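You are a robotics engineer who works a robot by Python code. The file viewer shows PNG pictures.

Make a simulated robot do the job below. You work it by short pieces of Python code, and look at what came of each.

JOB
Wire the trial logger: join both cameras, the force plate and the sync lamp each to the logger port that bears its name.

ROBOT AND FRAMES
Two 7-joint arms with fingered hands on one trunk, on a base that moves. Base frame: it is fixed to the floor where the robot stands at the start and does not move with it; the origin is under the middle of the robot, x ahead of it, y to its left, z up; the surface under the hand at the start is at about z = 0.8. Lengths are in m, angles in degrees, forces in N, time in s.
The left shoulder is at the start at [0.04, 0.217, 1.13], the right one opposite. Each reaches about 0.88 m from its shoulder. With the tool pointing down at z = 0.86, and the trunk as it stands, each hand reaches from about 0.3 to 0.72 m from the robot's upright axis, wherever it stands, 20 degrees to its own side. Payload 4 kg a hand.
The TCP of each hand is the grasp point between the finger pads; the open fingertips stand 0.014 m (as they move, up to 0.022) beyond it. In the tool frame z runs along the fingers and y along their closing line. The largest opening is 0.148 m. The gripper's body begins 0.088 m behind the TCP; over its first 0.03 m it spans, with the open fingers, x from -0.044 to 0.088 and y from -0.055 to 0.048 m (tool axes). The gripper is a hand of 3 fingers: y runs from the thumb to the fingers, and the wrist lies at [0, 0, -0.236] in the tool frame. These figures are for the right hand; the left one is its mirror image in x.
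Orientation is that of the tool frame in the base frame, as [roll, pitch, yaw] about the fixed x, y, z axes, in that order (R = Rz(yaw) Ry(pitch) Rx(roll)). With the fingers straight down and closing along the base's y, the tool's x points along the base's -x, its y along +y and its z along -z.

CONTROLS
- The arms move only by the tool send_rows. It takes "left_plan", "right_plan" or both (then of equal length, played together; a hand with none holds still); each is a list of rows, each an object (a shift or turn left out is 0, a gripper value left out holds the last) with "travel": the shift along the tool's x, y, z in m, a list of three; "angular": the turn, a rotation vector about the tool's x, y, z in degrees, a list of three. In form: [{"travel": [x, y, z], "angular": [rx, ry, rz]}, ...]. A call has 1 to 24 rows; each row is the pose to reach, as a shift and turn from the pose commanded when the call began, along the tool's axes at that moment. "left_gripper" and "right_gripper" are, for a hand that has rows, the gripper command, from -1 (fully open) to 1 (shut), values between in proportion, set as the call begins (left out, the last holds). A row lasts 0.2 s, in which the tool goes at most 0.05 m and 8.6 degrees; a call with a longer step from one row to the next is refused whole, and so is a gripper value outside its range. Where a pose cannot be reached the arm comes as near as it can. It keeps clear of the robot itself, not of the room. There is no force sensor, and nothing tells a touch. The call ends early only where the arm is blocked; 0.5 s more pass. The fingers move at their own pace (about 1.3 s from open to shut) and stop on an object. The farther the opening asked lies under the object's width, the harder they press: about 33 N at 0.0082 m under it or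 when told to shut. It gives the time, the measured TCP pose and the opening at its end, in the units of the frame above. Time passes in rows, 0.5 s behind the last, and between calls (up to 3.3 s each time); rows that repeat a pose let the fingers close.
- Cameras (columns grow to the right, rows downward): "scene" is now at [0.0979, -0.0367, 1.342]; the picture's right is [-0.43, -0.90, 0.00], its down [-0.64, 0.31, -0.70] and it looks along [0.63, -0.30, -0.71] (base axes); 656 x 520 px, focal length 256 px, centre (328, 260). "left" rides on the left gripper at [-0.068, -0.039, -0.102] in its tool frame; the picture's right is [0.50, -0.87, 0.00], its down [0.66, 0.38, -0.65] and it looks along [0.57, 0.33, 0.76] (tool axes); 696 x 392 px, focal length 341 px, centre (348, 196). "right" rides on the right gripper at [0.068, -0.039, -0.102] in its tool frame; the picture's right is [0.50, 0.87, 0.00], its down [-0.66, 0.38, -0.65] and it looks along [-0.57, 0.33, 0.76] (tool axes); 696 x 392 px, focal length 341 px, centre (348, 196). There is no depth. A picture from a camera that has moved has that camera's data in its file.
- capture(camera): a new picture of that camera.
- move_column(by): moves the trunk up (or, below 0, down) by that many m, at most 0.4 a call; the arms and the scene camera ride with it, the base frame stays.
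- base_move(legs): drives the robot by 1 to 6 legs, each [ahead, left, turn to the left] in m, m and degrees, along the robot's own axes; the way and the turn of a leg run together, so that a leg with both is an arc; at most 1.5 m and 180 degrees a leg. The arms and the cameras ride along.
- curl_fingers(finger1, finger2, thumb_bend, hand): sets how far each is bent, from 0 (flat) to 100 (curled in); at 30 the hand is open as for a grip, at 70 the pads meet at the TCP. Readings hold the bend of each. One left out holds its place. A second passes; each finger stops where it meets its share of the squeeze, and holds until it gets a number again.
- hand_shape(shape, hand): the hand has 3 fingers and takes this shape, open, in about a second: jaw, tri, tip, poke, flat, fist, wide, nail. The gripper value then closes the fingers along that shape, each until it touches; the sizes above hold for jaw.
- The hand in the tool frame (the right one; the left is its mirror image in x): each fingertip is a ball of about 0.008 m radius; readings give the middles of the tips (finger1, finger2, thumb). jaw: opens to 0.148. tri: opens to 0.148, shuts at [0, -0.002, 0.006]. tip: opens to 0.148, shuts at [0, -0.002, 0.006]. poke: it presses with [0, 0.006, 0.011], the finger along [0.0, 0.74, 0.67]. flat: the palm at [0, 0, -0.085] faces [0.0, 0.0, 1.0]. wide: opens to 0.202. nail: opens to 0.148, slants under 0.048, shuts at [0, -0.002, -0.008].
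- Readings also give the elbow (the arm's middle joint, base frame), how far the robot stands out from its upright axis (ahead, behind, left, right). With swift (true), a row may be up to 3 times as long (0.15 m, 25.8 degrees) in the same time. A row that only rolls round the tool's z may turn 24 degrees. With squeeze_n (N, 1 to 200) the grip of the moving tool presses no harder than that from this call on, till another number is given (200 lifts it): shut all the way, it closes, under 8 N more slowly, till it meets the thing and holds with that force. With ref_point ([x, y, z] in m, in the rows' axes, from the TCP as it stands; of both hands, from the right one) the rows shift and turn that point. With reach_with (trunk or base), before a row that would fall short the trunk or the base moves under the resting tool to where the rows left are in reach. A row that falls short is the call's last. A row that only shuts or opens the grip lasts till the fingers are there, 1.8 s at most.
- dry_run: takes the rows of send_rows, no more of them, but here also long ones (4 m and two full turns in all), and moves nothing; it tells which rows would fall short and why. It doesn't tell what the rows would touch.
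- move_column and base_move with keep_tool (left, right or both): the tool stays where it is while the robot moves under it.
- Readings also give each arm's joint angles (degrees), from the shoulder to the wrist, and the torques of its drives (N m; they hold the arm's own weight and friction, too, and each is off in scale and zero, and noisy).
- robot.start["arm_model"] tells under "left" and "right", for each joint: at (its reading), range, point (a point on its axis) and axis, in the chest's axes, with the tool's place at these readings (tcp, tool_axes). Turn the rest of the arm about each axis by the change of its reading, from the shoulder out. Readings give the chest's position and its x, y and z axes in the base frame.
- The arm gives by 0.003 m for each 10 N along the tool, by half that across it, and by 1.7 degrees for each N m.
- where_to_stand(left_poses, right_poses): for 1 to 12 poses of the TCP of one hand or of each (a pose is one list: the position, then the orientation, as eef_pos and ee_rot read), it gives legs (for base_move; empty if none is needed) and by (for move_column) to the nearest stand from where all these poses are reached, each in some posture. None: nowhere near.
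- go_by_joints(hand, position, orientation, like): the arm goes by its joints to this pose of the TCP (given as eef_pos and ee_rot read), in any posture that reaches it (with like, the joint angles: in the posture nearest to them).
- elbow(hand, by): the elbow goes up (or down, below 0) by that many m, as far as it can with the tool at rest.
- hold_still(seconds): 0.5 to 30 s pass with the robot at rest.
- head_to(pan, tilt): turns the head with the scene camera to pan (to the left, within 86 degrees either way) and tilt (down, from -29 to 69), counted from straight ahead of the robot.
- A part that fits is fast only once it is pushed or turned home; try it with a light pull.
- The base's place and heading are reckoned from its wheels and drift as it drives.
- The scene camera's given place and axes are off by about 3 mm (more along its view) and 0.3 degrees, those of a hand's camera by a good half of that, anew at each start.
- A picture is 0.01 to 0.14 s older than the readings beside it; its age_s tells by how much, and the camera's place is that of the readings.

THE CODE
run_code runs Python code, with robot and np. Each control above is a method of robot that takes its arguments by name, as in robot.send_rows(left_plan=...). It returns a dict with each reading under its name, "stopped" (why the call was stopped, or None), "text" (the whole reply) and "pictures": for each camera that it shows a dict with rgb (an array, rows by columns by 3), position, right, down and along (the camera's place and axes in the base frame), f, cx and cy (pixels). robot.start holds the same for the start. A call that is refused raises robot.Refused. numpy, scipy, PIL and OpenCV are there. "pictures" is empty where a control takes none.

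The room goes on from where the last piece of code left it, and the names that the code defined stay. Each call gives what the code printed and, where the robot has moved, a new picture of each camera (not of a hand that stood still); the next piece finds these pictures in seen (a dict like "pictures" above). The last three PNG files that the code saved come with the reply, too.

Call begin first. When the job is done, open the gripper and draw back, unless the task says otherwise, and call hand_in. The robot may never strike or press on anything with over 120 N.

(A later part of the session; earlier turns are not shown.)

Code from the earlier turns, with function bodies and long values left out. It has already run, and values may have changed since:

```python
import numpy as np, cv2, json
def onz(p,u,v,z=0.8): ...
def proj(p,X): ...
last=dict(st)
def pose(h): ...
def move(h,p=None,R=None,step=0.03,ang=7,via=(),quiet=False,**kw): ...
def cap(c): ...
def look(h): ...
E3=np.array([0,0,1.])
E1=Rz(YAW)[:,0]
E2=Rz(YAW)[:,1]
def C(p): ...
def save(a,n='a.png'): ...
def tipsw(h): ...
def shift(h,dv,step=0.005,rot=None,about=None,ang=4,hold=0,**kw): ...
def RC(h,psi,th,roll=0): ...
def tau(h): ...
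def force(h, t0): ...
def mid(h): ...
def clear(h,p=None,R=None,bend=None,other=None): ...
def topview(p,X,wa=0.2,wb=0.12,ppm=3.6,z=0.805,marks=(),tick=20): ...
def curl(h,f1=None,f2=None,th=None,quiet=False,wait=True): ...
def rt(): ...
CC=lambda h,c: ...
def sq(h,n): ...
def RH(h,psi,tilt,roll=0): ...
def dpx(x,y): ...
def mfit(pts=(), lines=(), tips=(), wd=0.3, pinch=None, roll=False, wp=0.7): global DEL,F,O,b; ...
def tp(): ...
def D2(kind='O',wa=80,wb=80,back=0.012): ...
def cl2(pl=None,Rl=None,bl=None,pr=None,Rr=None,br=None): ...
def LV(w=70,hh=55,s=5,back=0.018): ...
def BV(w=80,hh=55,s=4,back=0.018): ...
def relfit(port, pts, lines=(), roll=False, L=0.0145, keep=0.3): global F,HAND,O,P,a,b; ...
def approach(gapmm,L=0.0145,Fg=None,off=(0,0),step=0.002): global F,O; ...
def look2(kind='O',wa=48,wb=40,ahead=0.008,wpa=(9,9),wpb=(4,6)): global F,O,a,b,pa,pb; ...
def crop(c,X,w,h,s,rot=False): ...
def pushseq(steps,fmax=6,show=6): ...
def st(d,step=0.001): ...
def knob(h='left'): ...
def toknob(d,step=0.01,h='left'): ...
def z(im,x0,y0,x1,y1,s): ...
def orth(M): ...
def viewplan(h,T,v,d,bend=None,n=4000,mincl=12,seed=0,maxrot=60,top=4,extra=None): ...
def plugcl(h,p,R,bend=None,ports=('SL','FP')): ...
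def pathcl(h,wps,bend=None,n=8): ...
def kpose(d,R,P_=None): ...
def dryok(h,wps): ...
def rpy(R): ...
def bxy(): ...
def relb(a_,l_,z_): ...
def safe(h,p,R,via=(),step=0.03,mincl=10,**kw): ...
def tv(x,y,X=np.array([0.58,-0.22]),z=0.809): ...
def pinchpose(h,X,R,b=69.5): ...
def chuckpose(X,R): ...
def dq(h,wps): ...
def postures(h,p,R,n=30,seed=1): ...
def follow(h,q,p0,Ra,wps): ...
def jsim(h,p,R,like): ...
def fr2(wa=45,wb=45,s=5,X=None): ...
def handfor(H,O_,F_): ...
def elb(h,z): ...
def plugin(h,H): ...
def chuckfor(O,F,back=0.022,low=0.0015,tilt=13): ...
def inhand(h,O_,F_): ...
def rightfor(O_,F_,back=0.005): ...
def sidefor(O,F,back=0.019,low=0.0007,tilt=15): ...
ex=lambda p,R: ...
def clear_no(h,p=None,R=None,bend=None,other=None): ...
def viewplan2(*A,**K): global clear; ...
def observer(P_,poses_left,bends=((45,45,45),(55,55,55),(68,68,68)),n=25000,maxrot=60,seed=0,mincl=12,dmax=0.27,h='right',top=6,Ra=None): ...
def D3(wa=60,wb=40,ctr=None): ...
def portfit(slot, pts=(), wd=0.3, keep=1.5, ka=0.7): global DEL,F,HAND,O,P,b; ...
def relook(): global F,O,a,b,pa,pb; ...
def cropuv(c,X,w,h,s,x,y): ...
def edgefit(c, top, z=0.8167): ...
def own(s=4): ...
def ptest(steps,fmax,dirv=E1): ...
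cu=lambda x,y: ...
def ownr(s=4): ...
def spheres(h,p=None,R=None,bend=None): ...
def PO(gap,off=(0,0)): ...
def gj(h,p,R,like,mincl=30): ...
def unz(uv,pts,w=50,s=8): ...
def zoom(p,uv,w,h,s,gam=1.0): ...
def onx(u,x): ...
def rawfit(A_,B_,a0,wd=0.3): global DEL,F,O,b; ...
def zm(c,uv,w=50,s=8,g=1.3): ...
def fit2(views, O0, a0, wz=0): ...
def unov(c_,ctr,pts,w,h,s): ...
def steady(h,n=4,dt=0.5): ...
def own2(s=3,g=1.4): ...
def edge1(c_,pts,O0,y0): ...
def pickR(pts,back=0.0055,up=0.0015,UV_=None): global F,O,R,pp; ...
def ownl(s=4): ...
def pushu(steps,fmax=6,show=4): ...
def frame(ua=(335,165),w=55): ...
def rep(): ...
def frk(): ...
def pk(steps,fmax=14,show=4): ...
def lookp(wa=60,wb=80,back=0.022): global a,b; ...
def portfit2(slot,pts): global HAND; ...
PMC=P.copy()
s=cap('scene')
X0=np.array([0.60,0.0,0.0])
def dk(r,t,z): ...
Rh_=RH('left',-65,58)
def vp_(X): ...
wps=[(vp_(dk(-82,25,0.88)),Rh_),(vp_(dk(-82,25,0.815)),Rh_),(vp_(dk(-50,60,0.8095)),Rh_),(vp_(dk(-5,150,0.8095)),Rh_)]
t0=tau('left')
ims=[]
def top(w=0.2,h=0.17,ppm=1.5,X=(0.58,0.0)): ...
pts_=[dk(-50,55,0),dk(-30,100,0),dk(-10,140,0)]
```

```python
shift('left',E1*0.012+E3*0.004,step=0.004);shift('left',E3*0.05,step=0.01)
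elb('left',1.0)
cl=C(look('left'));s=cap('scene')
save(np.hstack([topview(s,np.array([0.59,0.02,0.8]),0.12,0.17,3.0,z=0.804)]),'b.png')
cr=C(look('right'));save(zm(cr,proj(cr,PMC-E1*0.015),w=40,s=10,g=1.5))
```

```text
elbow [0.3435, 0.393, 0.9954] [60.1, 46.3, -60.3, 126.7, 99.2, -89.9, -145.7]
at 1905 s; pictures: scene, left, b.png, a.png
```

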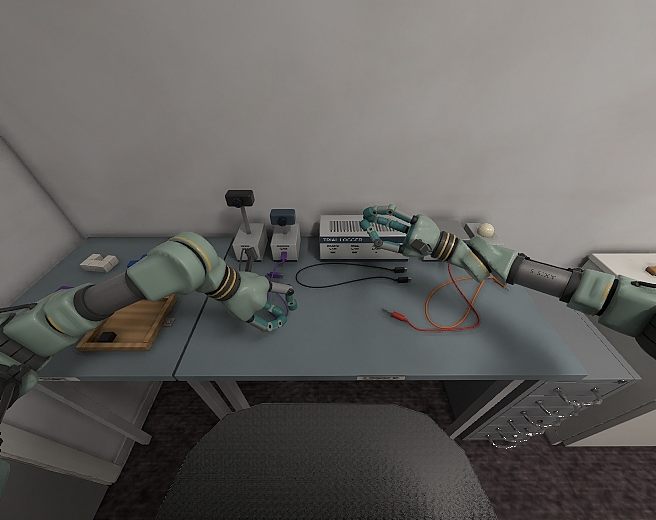

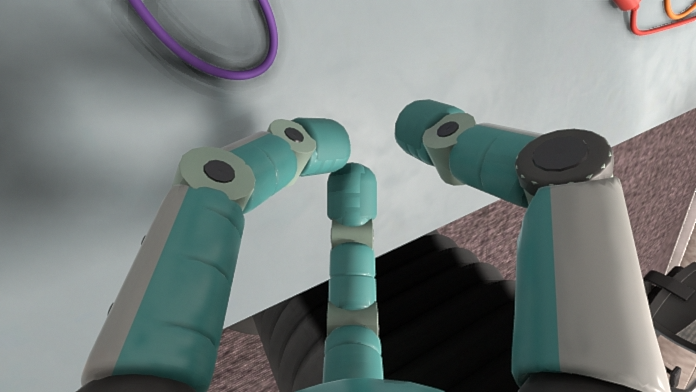

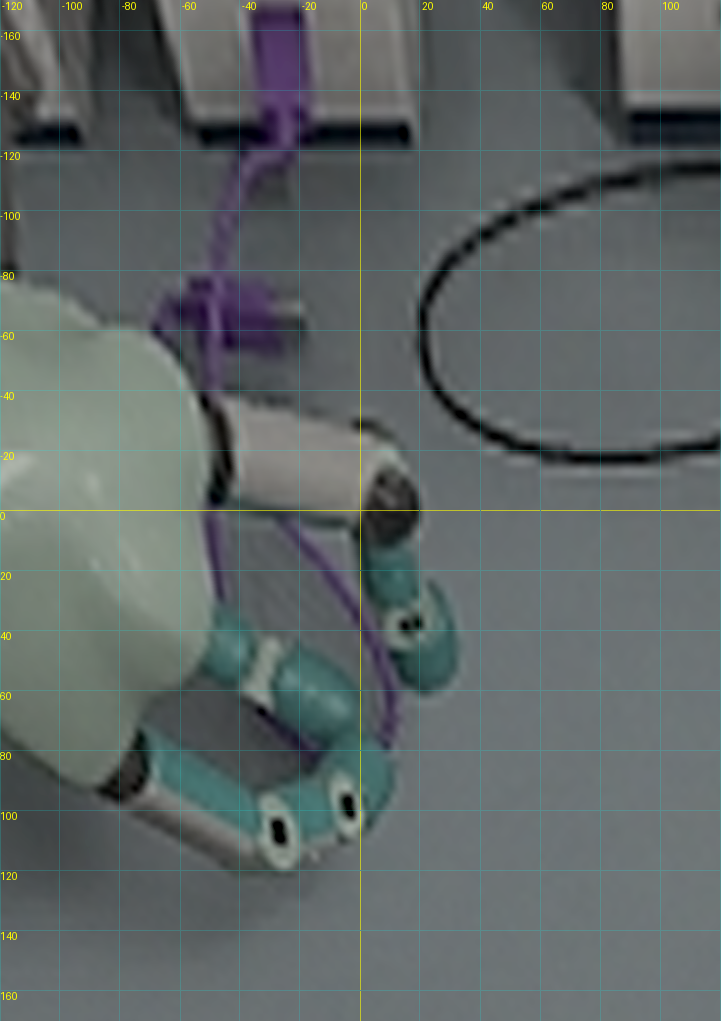

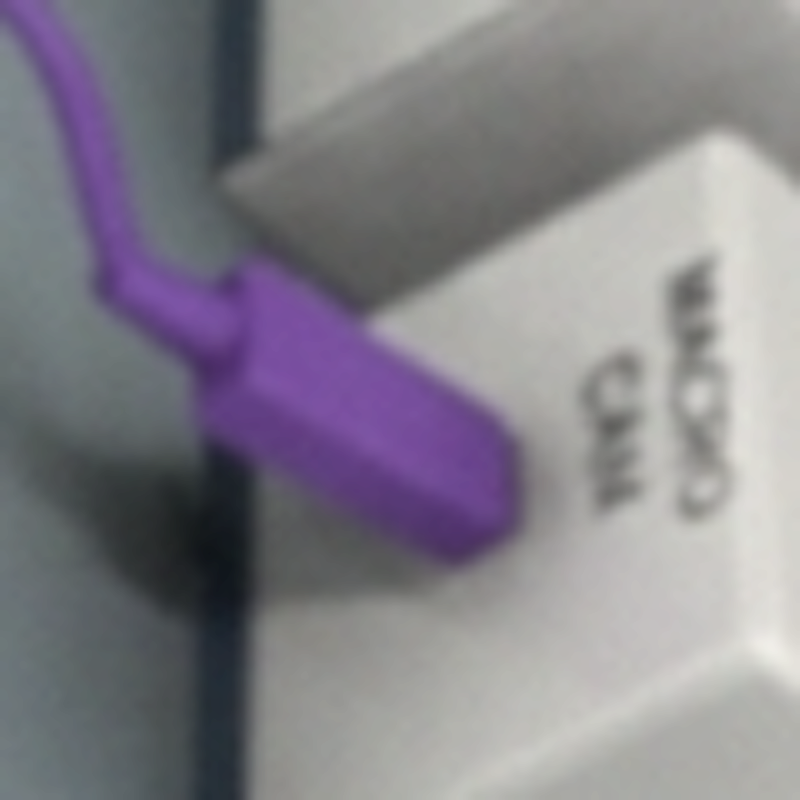

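```python
X1=np.array([0.59,0.02,0.0])
def dk1(r,t,z): return X1-E2*r*1e-3-E1*t*1e-3+np.array([0,0,z])
Xr=dk1(-60,-62,0.809);print(Xr)
for ps,tl in ((-90,50),(-78,48)):
    Rq=RH('left',ps,tl);pq=pinchpose('left',Xr,Rq,68);print(ps,clear('left',pq,Rq,bend=(64,64,45)))
    for q,m,el in postures('left',pq,Rq,n=25): print(np.round(q),round(m),np.round(el,2))
print(last['left_joint angles'])
```

```text
[0.6571 0.0743 0.809 ]
-90 {'desk': -6, 'WChead': -24, 'other': 239}
[  65.   28.  -51.   51.  127. -102.  136.] 36 [0.4  0.29 0.99]
[  97.   24. -145.   51. -160.  -69.   94.] 2 [0.43 0.27 1.13]
[  75.   32.  -81.   51.  -86.   86. -105.] 49 [0.41 0.31 1.04]
[  92.   -8.  127.   51.   59.  109. -169.] 3 [0.44 0.12 1.11]
[  87.  -10.  112.   51.  -31. -120.   88.] 13 [0.44 0.1  1.09]
-78 {'desk': -6, 'WChead': -14, 'other': 242}
[ 65.  36. -63.  65. 126. -81. 142.] 30 [0.38 0.34 1.  ]
[ 101.   28. -147.   65. -161.  -50.   92.] 0 [0.42 0.3  1.15]
[ 72.  38. -78.  65. -86.  72. -84.] 61 [0.39 0.35 1.03]
[  95.  -11.  129.   65.   68.  103. -167.] 5 [0.43 0.09 1.13]
[  90.  -14.  119.   65.  -34. -112.   84.] 9 [0.43 0.08 1.1 ]
[60.0, 46.3, -60.2, 126.6, 99.3, -90.0, -145.8]
at 1905 s; pictures: none, as the robot has not moved
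```

```python
def tov(X,z,step=0.008):
    dv=X-mid('left');dv[2]=z-tipsw('left')[:2,2].min();shift('left',dv,step=step)
tov(dk1(-22,45,0),0.83);tov(dk1(-22,45,0),0.8098,0.005);t0=tau('left');ims=[]
for X in [dk1(25,48,0),dk1(65,55,0),dk1(100,62,0)]:
    tov(X,0.8098,0.006);f_=force('left',t0);print(np.round(tipsw('left')[:2,2],4),np.round(f_,1),last['left_elbow'],last['left_joint angles']);ims.append(top())
    if np.linalg.norm(f_[:2])>4: break
save(np.hstack(ims))
```

```text
[0.81  0.809] [ 1.1 -0.8 -0.7] [0.3548, 0.3541, 0.9622] [56.4, 38.5, -60.2, 108.6, 94.4, -85.6, -160.0]
[0.8124 0.8114] [-0.6  0.5  1.4] [0.37, 0.3261, 0.9562] [57.7, 33.8, -62.7, 109.6, 91.4, -86.9, -153.6]
[0.8102 0.8114] [0.7 1.6 2. ] [0.3807, 0.2975, 0.9538] [58.5, 29.1, -64.8, 109.1, 88.5, -87.8, -149.0]
at 1915 s; pictures: scene, left, a.png
```

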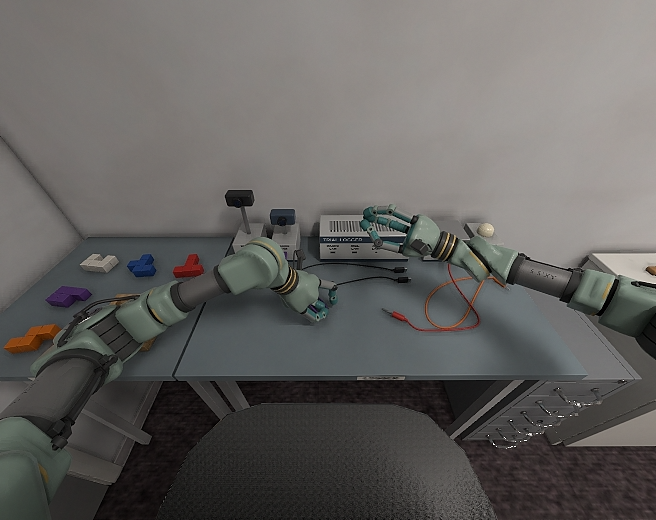

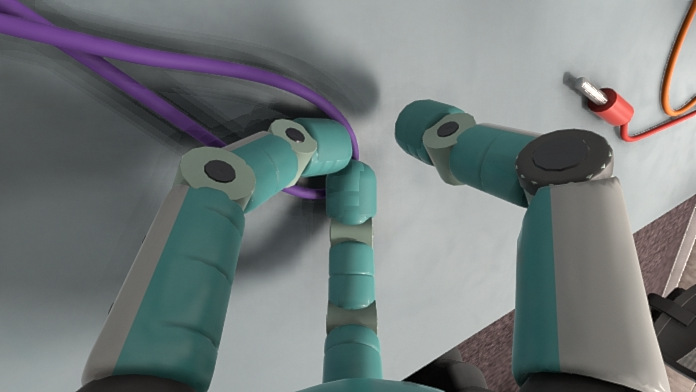

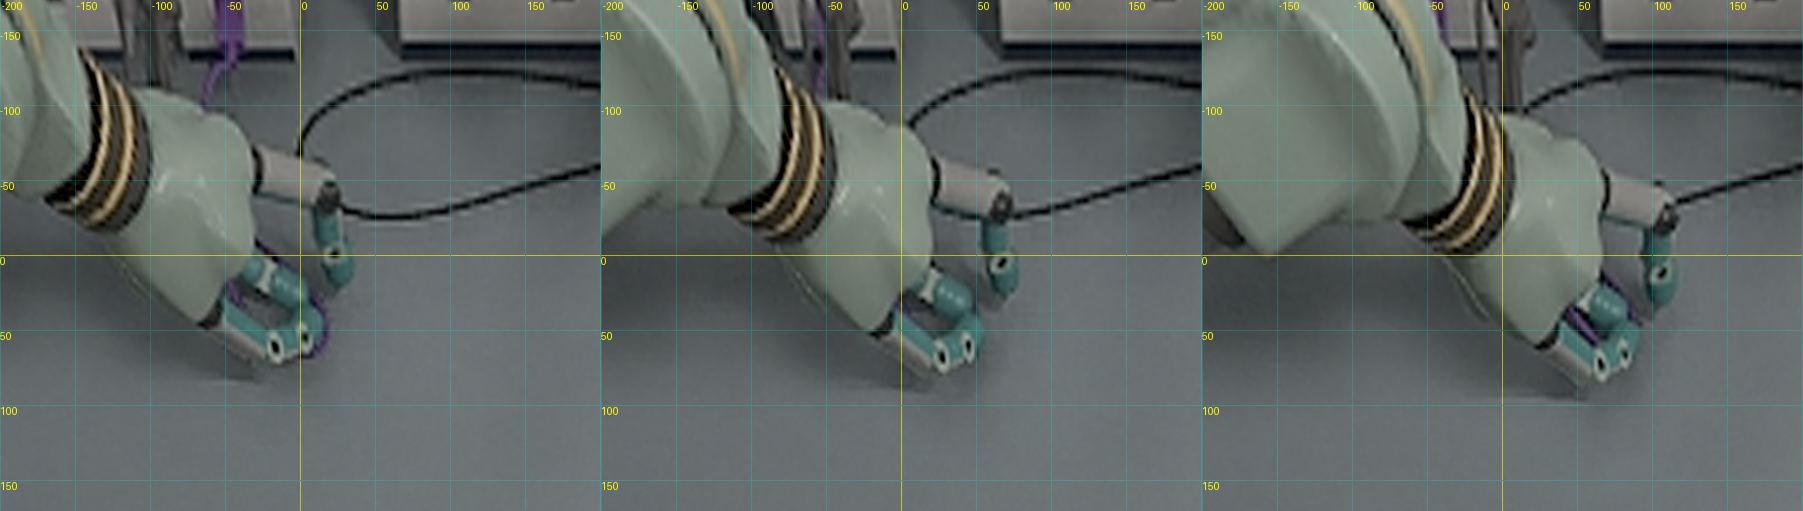

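```python
import inspect
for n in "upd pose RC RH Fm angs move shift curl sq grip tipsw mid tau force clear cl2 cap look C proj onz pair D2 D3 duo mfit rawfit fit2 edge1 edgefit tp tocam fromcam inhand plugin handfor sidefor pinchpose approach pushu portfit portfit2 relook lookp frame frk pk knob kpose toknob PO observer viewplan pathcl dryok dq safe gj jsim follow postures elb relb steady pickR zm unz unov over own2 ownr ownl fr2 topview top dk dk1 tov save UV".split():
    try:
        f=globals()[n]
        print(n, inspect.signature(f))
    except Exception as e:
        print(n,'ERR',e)
print(pose('left'))
print(tipsw('left'))
print([k for k in last.keys()])
```

```text
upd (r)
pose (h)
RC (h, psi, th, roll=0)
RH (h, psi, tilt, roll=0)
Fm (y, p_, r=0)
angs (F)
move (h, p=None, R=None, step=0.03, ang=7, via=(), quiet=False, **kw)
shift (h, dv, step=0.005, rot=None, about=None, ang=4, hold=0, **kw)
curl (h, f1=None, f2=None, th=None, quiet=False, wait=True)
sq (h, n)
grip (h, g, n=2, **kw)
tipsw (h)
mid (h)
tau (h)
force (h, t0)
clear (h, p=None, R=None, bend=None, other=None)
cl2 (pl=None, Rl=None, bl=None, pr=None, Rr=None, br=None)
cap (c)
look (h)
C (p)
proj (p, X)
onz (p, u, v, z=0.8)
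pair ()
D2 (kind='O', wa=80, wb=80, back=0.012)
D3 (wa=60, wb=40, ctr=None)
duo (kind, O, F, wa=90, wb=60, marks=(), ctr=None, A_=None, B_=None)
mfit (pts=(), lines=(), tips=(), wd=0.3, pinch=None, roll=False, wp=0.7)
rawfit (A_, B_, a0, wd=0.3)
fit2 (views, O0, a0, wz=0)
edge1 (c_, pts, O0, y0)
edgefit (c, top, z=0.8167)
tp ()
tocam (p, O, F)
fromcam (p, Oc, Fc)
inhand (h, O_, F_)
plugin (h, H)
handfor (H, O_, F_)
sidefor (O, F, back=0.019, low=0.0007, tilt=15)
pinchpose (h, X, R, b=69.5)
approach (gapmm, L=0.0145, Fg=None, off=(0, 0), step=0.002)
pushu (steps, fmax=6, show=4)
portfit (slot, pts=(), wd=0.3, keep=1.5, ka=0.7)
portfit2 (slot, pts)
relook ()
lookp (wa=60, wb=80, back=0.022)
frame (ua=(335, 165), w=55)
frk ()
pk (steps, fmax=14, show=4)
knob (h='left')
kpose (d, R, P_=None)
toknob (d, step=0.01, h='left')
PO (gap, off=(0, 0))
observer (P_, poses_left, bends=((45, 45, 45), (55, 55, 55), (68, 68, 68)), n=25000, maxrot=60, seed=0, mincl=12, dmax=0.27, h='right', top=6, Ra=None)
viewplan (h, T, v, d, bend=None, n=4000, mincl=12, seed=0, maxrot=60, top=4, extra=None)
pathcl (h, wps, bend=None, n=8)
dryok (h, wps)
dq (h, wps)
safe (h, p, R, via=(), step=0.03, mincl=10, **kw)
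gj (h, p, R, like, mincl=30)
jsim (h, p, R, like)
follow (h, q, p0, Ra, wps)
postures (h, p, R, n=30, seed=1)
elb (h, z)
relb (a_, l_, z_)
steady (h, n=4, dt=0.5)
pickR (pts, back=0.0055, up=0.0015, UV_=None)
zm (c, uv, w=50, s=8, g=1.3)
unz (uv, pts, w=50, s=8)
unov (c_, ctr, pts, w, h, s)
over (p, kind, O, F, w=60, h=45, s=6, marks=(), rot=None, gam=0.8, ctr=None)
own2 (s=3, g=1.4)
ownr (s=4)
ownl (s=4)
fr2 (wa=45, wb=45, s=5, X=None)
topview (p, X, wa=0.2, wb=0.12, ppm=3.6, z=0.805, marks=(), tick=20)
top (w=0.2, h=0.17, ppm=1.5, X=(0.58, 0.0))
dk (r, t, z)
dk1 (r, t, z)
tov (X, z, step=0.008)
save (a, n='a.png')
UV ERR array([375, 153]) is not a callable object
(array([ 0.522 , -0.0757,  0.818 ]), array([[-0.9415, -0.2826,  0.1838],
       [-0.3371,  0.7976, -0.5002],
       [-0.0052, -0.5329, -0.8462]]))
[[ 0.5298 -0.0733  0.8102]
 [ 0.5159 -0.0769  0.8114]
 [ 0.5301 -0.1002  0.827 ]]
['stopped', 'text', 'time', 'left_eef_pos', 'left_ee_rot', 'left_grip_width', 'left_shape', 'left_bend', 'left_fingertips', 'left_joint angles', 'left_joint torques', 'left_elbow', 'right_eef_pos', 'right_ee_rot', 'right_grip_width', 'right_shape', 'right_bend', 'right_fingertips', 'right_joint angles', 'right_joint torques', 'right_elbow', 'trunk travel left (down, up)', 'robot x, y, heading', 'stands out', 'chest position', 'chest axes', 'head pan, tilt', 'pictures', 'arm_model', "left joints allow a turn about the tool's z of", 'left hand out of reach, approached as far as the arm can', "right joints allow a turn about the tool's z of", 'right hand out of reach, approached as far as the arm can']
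at 1915 s; pictures: none, as the robot has not moved
```

```python
print(dk1(100,62,0.81),dk1(92,62,0.81))
d=np.array(dk1(92,62,0.81))-np.array(dk1(100,62,0.81))
shift('left',d,step=0.004)
shift('left',[0,0,0.02],step=0.005)
shift('left',[0,0,0.05],step=0.01)
print(pose('left'))
```

```text
[ 0.5194 -0.0741  0.81  ] [ 0.5201 -0.0661  0.81  ]
(array([ 0.5197, -0.068 ,  0.8866]), array([[-0.9415, -0.2835,  0.1824],
       [-0.3371,  0.7973, -0.5007],
       [-0.0035, -0.5329, -0.8462]]))
at 1919 s; pictures: scene, left
```

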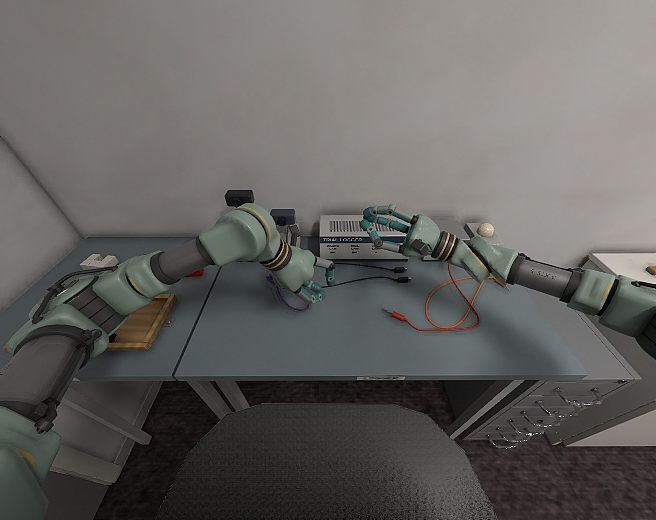

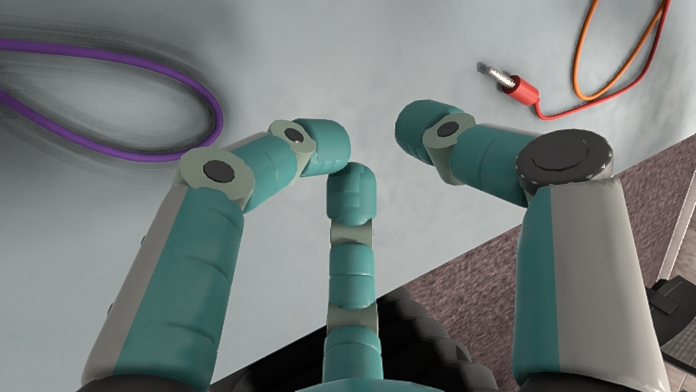

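```python
p,R=pose('left')
wps=[(p+[0,0,0.08],R),(np.array([0.52,0.12,1.02]),RH('left',-45,35))]
print(dryok('left',wps))
print(pathcl('left',wps))
move('left',wps[1][0],wps[1][1],via=[wps[0]])
print(last['left_joint angles'],last['left_elbow'])
top()
```

```text
True
{'desk': 79, 'MChead': 126, 'other': 76, 'WChead': 150}
left at [0.5216 0.1203 1.0189] err mm [ 1.6  0.3 -1.1] deg [0.3 0.3 0.3] q [57.9, 66.7, -40.5, 130.5, 98.8, -70.0, -145.3]
[57.9, 66.7, -40.5, 130.5, 98.8, -70.0, -145.3] [0.255, 0.4856, 1.0473]
at 1922 s; pictures: scene, left
```

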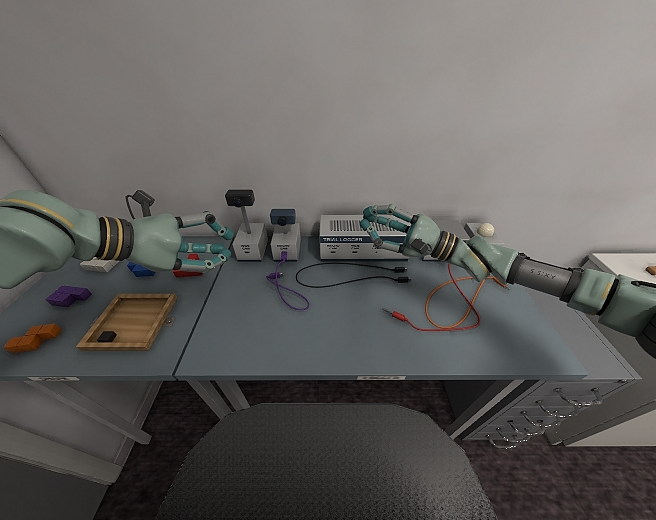

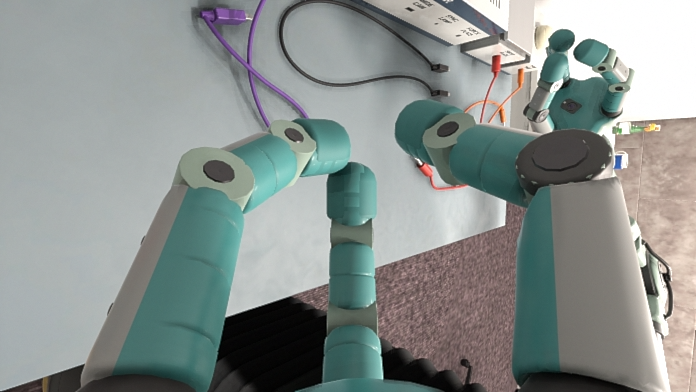

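```python
t=top()
print(type(t), getattr(t,'shape',None))
save(t,'a.png')
cl=C(look('left'))
from PIL import Image
import cv2
im=cl['rgb'] if isinstance(cl,dict) else None
print(type(cl), cl.keys() if isinstance(cl,dict) else dir(cl))
```

```text
<class 'numpy.ndarray'> (511, 601, 3)
<class 'dict'> dict_keys(['position', 'right', 'down', 'along', 'f', 'cx', 'cy', 'age_s', 'rgb', 'eef', 'q', 'hand'])
at 1923 s; pictures: scene, a.png
```

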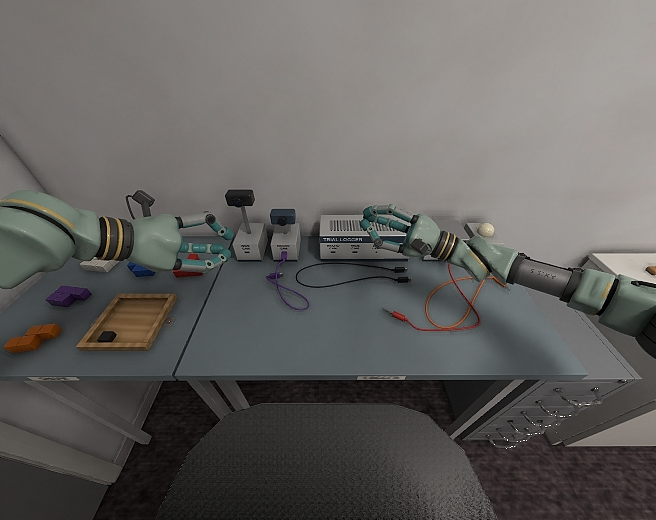

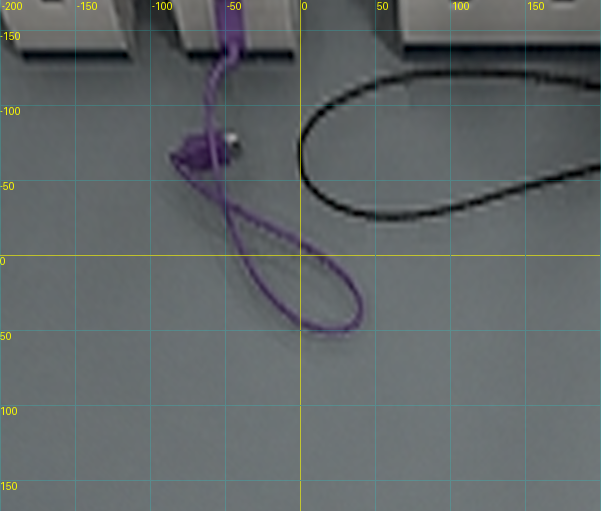

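```python
a=cl['rgb'][0:140,170:340]
save(cv2.resize(a,None,fx=6,fy=6,interpolation=cv2.INTER_CUBIC),'a.png')
print(cl['position'])
print(onz(cl,222,16,0.809), onz(cl,250,17,0.809))
```

```text
[0.5325 0.2118 1.1114]
[0.6475 0.0577 0.809 ] [0.6521 0.0298 0.809 ]
at 1923 s; pictures: a.png
```

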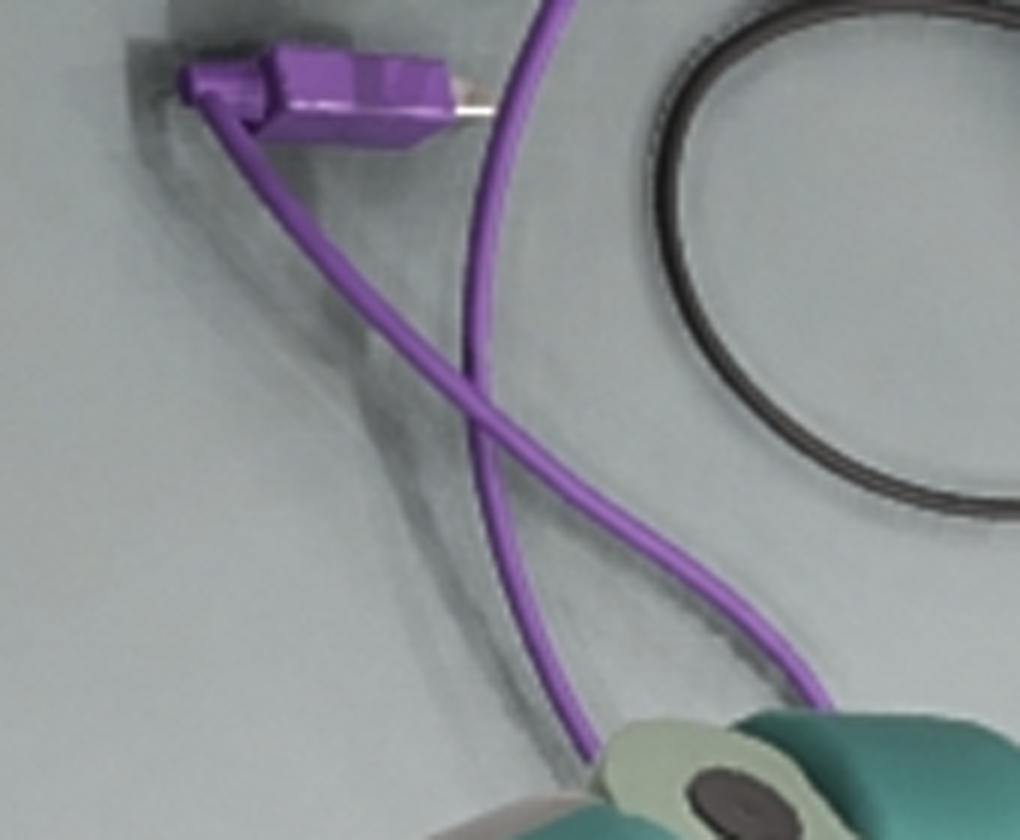

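```python
def px(u,v): return (170+u/6-0.42, v/6-0.42)
rear=(np.array(onz(cl,*px(272,45),0.8167))+np.array(onz(cl,*px(290,103),0.8167)))/2
front=(np.array(onz(cl,*px(448,62),0.8167))+np.array(onz(cl,*px(455,113),0.8167)))/2
print(rear,front,np.linalg.norm(front-rear), np.degrees(np.arctan2(*(front-rear)[[1,0]])))
yawP=np.degrees(np.arctan2(*(front-rear)[[1,0]]))
ax=(front-rear)/np.linalg.norm(front-rear)
X=rear+ax*0.006; X[2]=0.811
for h in ('left','right'):
    for psi in (yawP,yawP+180):
        for th in (-20,-10,0,10,20,35):
            R=RC(h,psi,th)
            p=pinchpose(h,X,R)
            print(h,round(psi),th,p,clear(h,p,R,bend=(65,65,20)))
```

```text
[0.6469 0.0662 0.8167] [0.6505 0.0394 0.8167] 0.027039239285944705 -82.50700493389775
left -83 -20 [0.648  0.054  0.8151] {'desk': -28, 'MChead': -22, 'other': 96}
left -83 -10 [0.6479 0.0548 0.8161] {'desk': -12, 'MChead': -24, 'other': 136}
left -83 0 [0.6479 0.0558 0.817 ] {'desk': -2, 'MChead': -22, 'other': 177}
left -83 10 [0.6479 0.0569 0.8177] {'desk': -2, 'MChead': -19, 'other': 204}
left -83 20 [0.6478 0.0581 0.8182] {'desk': -3, 'MChead': -16, 'other': 203}
left -83 35 [0.6477 0.06   0.8185] {'desk': -4, 'WChead': -12, 'other': 198}
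left 97 -20 [0.6474 0.0666 0.8151] {'desk': -28, 'MC': 18, 'other': 243}
left 97 -10 [0.6475 0.0658 0.8161] {'desk': -12, 'MC': 17, 'other': 223}
left 97 0 [0.6475 0.0648 0.817 ] {'desk': -2, 'MC': 16, 'other': 186}
left 97 10 [0.6476 0.0637 0.8177] {'desk': -2, 'MC': 15, 'other': 145}
left 97 20 [0.6476 0.0625 0.8182] {'desk': -3, 'MC': 14, 'other': 104}
left 97 35 [0.6477 0.0605 0.8185] {'desk': -4, 'MC': 13, 'other': 50}
right -83 -20 [0.648  0.054  0.8151] {'desk': -28, 'MC': 19, 'other': 111}
right -83 -10 [0.6479 0.0548 0.8161] {'desk': -12, 'MC': 23, 'other': 82}
right -83 0 [0.6479 0.0558 0.817 ] {'desk': -2, 'WC': 25, 'other': 60}
right -83 10 [0.6479 0.0569 0.8177] {'desk': -2, 'WC': 23, 'other': 47}
right -83 20 [0.6478 0.0581 0.8182] {'desk': -3, 'WC': 23, 'other': 50}
right -83 35 [0.6477 0.06   0.8185] {'desk': -4, 'WC': 24, 'other': 47}
right 97 -20 [0.6474 0.0666 0.8151] {'desk': -28, 'WChead': -5, 'other': 52}
right 97 -10 [0.6475 0.0658 0.8161] {'desk': -12, 'WChead': -7, 'other': 47}
right 97 0 [0.6475 0.0648 0.817 ] {'desk': -2, 'WChead': -9, 'other': 56}
right 97 10 [0.6476 0.0637 0.8177] {'desk': -2, 'WChead': -12, 'other': 77}
right 97 20 [0.6476 0.0625 0.8182] {'desk': -3, 'MChead': -12, 'other': 105}
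right 97 35 [0.6477 0.0605 0.8185] {'desk': -4, 'MChead': -19, 'other': 146}
at 1923 s; pictures: none, as the robot has not moved
```

```python
for h,psi,th in (('left',yawP+180,0),('left',yawP+180,10),('right',yawP,0),('right',yawP,-5),('right',yawP,10)):
    R=RC(h,psi,th); p=pinchpose(h,X,R)
    print(h,psi,th,[ (b,clear(h,p,R,bend=(65,65,b))) for b in (0,20,60)])
    print(postures(h,p,R))
print(R)
```

```text
left 97.49299506610225 0 [(0, {'desk': -2, 'MC': 16, 'other': 186}), (20, {'desk': -2, 'MC': 16, 'other': 186}), (60, {'desk': -2, 'MC': 16, 'other': 186})]
[(array([  89.1858,   20.6059, -102.1393,   62.2598, -113.1771,   94.1503,  110.5656]), np.float64(43.60588555103608), array([0.4378, 0.242 , 1.1044])), (array([  78.9859,   20.7466,  -79.4433,   62.3021,  113.7719, -110.9616,   -5.874 ]), np.float64(43.74655483045359), array([0.4324, 0.2431, 1.054 ])), (array([104.6669, -23.    , 142.3059,  62.2626,  32.2924,  69.2111,  56.9398]), np.float64(1.0658141036401503e-13), array([0.4035, 0.0176, 1.1799])), (array([  59.3831,  -17.6232,   23.9452,   62.2708,   31.1662, -152.409 ,  -31.3802]), np.float64(5.376835885750602), array([0.3844, 0.046 , 0.9606])), (array([ 59.4197,   5.5483, -24.1611,  62.2873, 137.9335, 157.4381,  49.9042]), np.float64(6.561942207348096), array([0.4067, 0.1664, 0.954 ])), (array([ 59.4748, -17.8137,  24.3956,  62.2823,  83.286 , 152.0379,  20.9653]), np.float64(5.186315989695306), array([0.3843, 0.045 , 0.9611]))]
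left 97.49299506610225 10 [(0, {'desk': -2, 'MC': 15, 'other': 145}), (20, {'desk': -2, 'MC': 15, 'other': 145}), (60, {'desk': -2, 'MC': 15, 'other': 145})]
[(array([  90.8866,   14.0306, -107.6798,   57.3392, -117.2961,  100.6157,  109.5939]), np.float64(37.03056120682701), array([0.4434, 0.201 , 1.1123])), (array([  81.6354,   15.082 ,  -85.5744,   57.3814,  114.6949, -117.0417,   -1.146 ]), np.float64(38.08197514661747), array([0.4395, 0.2067, 1.0657])), (array([  59.4218,  -17.1278,   14.9502,   57.3467,   28.7456, -151.9326,  -26.5243]), np.float64(5.872223659552379), array([0.3848, 0.0447, 0.9624])), (array([ 63.2462,   4.6118, -34.9443,  57.3618, 137.2783, 158.1984,  52.8784]), np.float64(5.801559565946434), array([0.4151, 0.1547, 0.9735])), (array([ 59.4762, -17.3126,  15.3906,  57.3582,  81.6639, 151.579 ,  26.6429]), np.float64(5.687374834388773), array([0.3846, 0.0438, 0.9628]))]
right -82.50700493389775 0 [(0, {'desk': -2, 'WC': 25, 'other': 60}), (20, {'desk': -2, 'WC': 25, 'other': 60}), (60, {'desk': -2, 'WC': 25, 'other': 60})]
[]
right -82.50700493389775 -5 [(0, {'desk': -1, 'MC': 25, 'other': 70}), (20, {'desk': -3, 'MC': 25, 'other': 70}), (60, {'desk': -4, 'MC': 25, 'other': 70})]
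[]
right -82.50700493389775 10 [(0, {'desk': -2, 'WC': 23, 'other': 47}), (20, {'desk': -2, 'WC': 23, 'other': 47}), (60, {'desk': -2, 'WC': 23, 'other': 47})]
[]
[[-0.9991 -0.0411  0.0073]
 [-0.0418  0.9839 -0.1735]
 [ 0.     -0.1736 -0.9848]]
at 1923 s; pictures: none, as the robot has not moved
```

```python
R=RC('left',yawP+180,3); p=pinchpose('left',X,R)
like=[79,21,-79,62,114,-111,-6]
p1=np.array([0.55,0.06,0.96])
print(jsim('left',p1,R,like))
```

```text
target q [ 104.   29.  -97.   92.  138. -113.   17.] 0.0 min clear {'desk': 121, 'WChead': 149, 'other': 179, 'MChead': 134} elbow z 1.048
(array([ 103.7231,   28.7428,  -96.9497,   91.6538,  137.8524, -112.7734,   16.6668]), {'desk': 121, 'WChead': 149, 'other': 179, 'MChead': 134})
at 1923 s; pictures: none, as the robot has not moved
```

```python
gj('left',p1,R,like)
curl('left',63,63,30)
wps=[(p+[-0.02,0,0.07],R),(p+[0,0,0.045],R)]
print(dryok('left',wps),pathcl('left',wps))
move('left',wps[1][0],R,via=[wps[0]],step=0.02)
cl=C(look('left'))
uv=proj(cl,X); print(uv)
save(zm(cl,uv,w=70,s=6),'a.png')
```

```text
target q [ 104.   29.  -97.   92.  138. -113.   17.] 0.0 min clear {'desk': 121, 'WChead': 149, 'other': 179, 'MChead': 134} elbow z 1.048
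left [0.5499 0.0602 0.9595] [105.7, 29.1, -99.2, 92.7, 138.3, -110.7, 15.7] [0.4118, 0.2915, 1.1987] None
bend [63.0, 63.0, 31.0] tips [[-18.3, 10.7, 6.0], [18.0, 11.1, 5.8], [0.3, -85.1, 4.8]]
True {'desk': 43, 'MChead': 44, 'other': 179, 'MC': 23}
left at [0.6474 0.0635 0.8612] err mm [-0.1 -1.  -1. ] deg [-0.2  0.1 -0.3] q [89.8, 21.1, -93.2, 64.7, 123.9, -107.9, -4.4]
[343.2104 112.2325]
at 1933 s; pictures: scene, left, a.png
```

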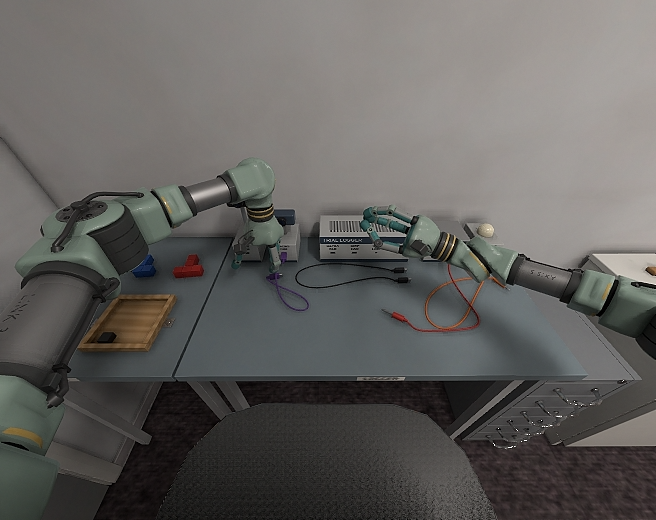

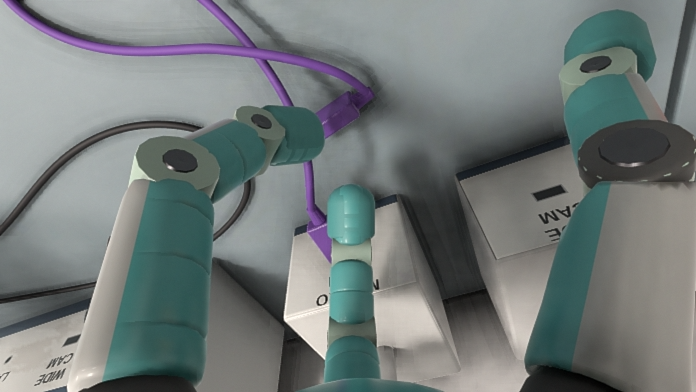

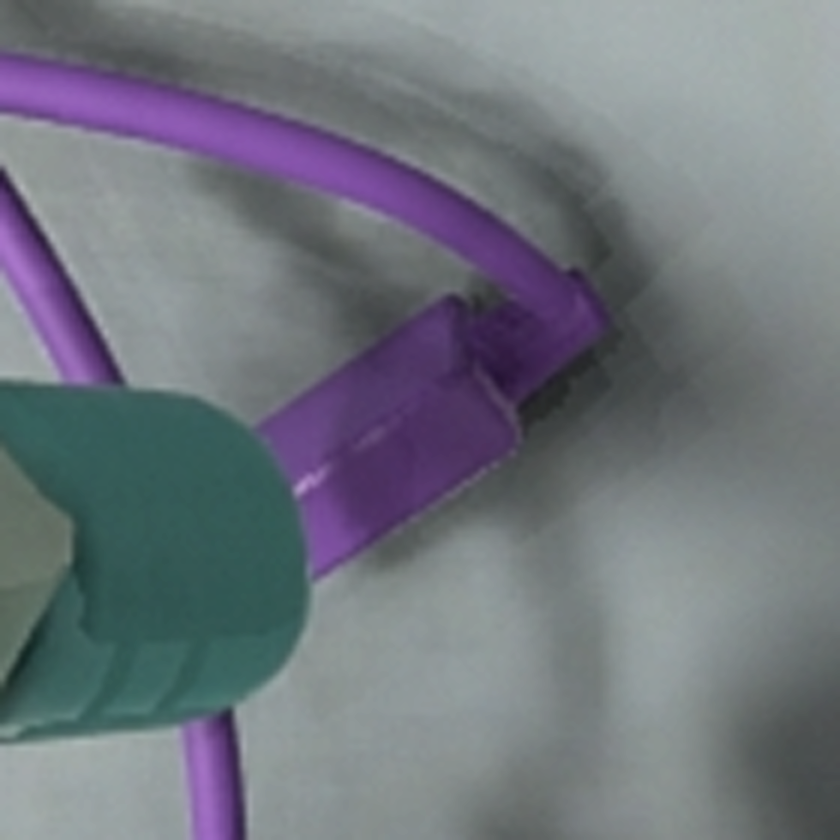

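```python
pts=unz(uv,[(477,368),(520,435),(298,492),(310,580)],w=70,s=6)
for q in pts: print(q,onz(cl,q[0],q[1],0.8167))
pts2=unz(uv,[(570,305),(480,235),(400,185),(250,132),(100,100),(0,80)],w=70,s=6)
for q in pts2: print([onz(cl,q[0],q[1],z)[:2] for z in (0.81,0.82,0.83)])
print('P2 leg')
for q in [(250,47),(270,75),(288,105),(310,170),(312,210)]: print([onz(cl,q[0],q[1],z)[:2] for z in (0.81,0.82,0.83)])
save(topview(cl,np.array([0.63,0.05,0.81]),wa=0.07,wb=0.07,ppm=6,z=0.815),'a.png')
```

```text
(np.float64(352.29370553742103), np.float64(103.14921078373538)) [0.6432 0.0674 0.8167]
(np.float64(359.4603722040877), np.float64(114.31587745040206)) [0.65   0.0678 0.8167]
(np.float64(322.4603722040877), np.float64(123.81587745040206)) [0.6457 0.0496 0.8167]
(np.float64(324.4603722040877), np.float64(138.48254411706873)) [0.6533 0.0463 0.8167]
[array([0.6449, 0.0754]), array([0.6407, 0.0765]), array([0.6365, 0.0776])]
[array([0.6363, 0.0716]), array([0.6326, 0.073 ]), array([0.6289, 0.0743])]
[array([0.6298, 0.068 ]), array([0.6265, 0.0695]), array([0.6233, 0.0711])]
[array([0.6208, 0.0599]), array([0.6181, 0.0619]), array([0.6154, 0.064 ])]
[array([0.6134, 0.0512]), array([0.6111, 0.0538]), array([0.6089, 0.0564])]
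[array([0.6086, 0.0455]), array([0.6067, 0.0485]), array([0.6048, 0.0514])]
P2 leg
[array([0.601 , 0.0388]), array([0.5996, 0.0422]), array([0.5981, 0.0456])]
[array([0.6153, 0.0391]), array([0.613 , 0.0425]), array([0.6106, 0.0459])]
[array([0.6316, 0.0381]), array([0.6283, 0.0415]), array([0.6249, 0.0449])]
[array([0.6702, 0.0268]), array([0.6644, 0.0309]), array([0.6586, 0.0351])]
[array([0.6968, 0.0118]), array([0.6893, 0.0169]), array([0.6818, 0.022 ])]
at 1933 s; pictures: a.png
```

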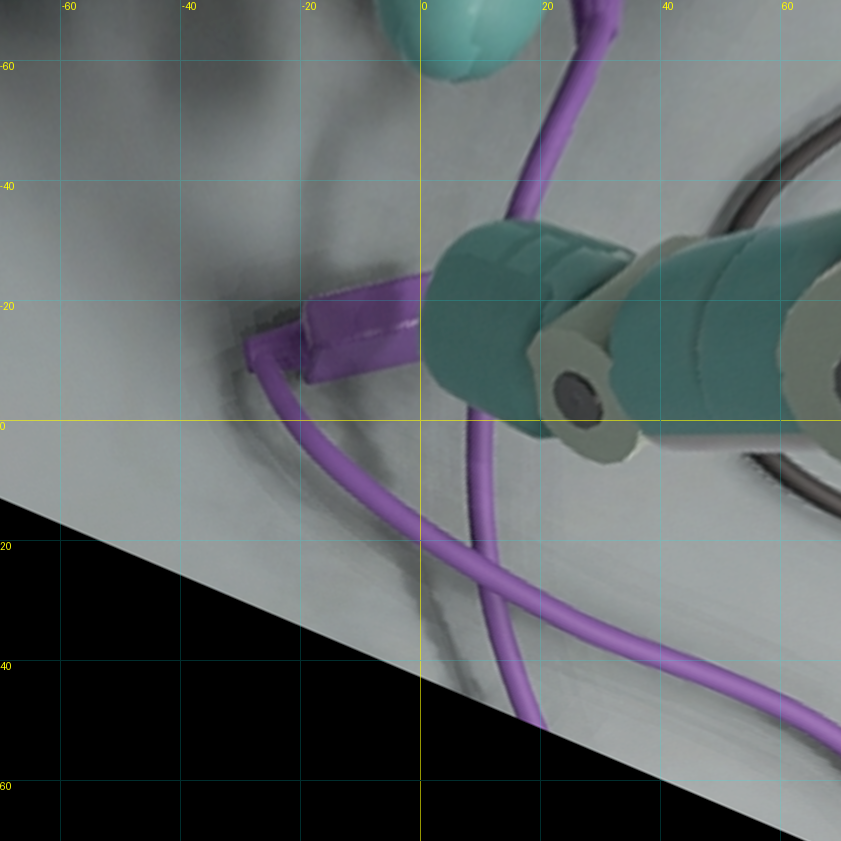

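```python
X=np.array([0.6478,0.0597,0.8112])
sq('left',10)
curl('left',65.5,65.5,30)
p=pinchpose('left',X,R,b=68.3)
t0=tau('left')
move('left',p+[0,0,0.018],R,step=0.01)
cl=C(look('left')); uv=proj(cl,X)
print(tipsw('left'),mid('left'),force('left',t0))
save(zm(cl,uv,w=70,s=6),'a.png')
```

```text
bend [65.0, 65.0, 30.0] tips [[-14.9, 9.3, 6.0], [15.4, 8.5, 5.8], [-0.2, -87.6, 4.0]]
left at [0.6475 0.0661 0.8352] err mm [-0.1  1.2 -0.3] deg [ 0.1  0.  -0.1] q [87.1, 20.8, -93.1, 63.7, 120.6, -105.7, -5.9]
[[0.6328 0.0564 0.8286]
 [0.663  0.0585 0.8288]
 [0.6436 0.1536 0.8358]] [0.6479 0.0574 0.8287] [ 0.15   -0.1279  0.0418]
at 1936 s; pictures: scene, left, a.png
```

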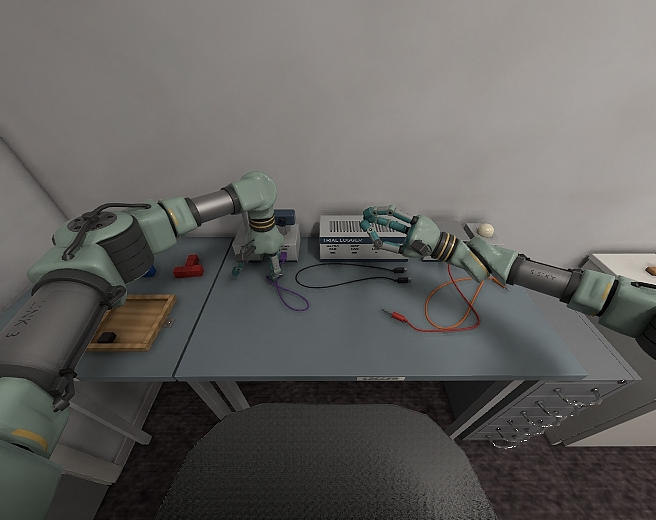

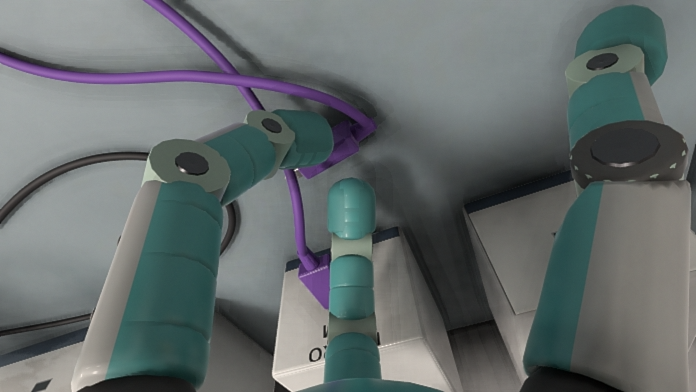

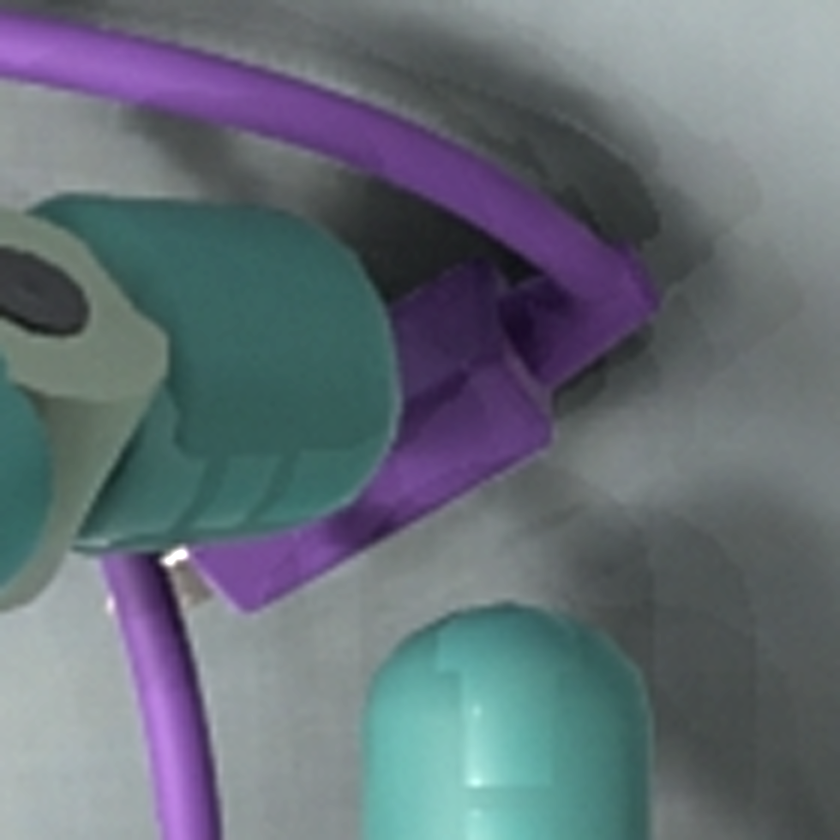

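```python
move('left',p,R,step=0.004)
print(tipsw('left'),force('left',t0))
curl('left',67.2,67.2,30)
curl('left',68.3,68.3,30)
curl('left',69,69,30)
print(force('left',t0))
cl=C(look('left')); a=zm(cl,proj(cl,X),w=70,s=5)
shift('left',[0,0,0.002],step=0.002)
shift('left',[-0.003,0.028,0],step=0.005)
cl=C(look('left')); b=zm(cl,proj(cl,mid('left')),w=70,s=5)
print(force('left',t0),last['left_bend'])
save(np.hstack([a,b]),'a.png')
```

```text
left at [0.6477 0.0643 0.8186] err mm [ 0.1 -0.6  1.1] deg [-0.  0.  0.] q [85.2, 20.2, -92.9, 62.7, 118.5, -104.0, -6.9]
[[0.6332 0.0547 0.8121]
 [0.6629 0.0577 0.812 ]
 [0.6438 0.1519 0.8192]] [0.5599 0.7236 1.0836]
bend [66.0, 68.0, 30.0] tips [[-12.4, 5.5, 5.3], [9.6, 5.8, 5.5], [-0.2, -87.6, 4.0]]
bend [67.0, 68.0, 30.0] tips [[-12.1, 5.0, 5.8], [9.6, 5.8, 5.5], [-0.2, -87.6, 4.0]]
bend [67.0, 68.0, 30.0] tips [[-10.0, 7.6, 7.0], [10.6, 4.6, 6.7], [-0.2, -87.6, 4.0]]
[-0.1036  0.1232  1.3747]
[0.2466 0.084  0.1377] [67.0, 67.0, 30.0]
at 1946 s; pictures: scene, left, a.png
```

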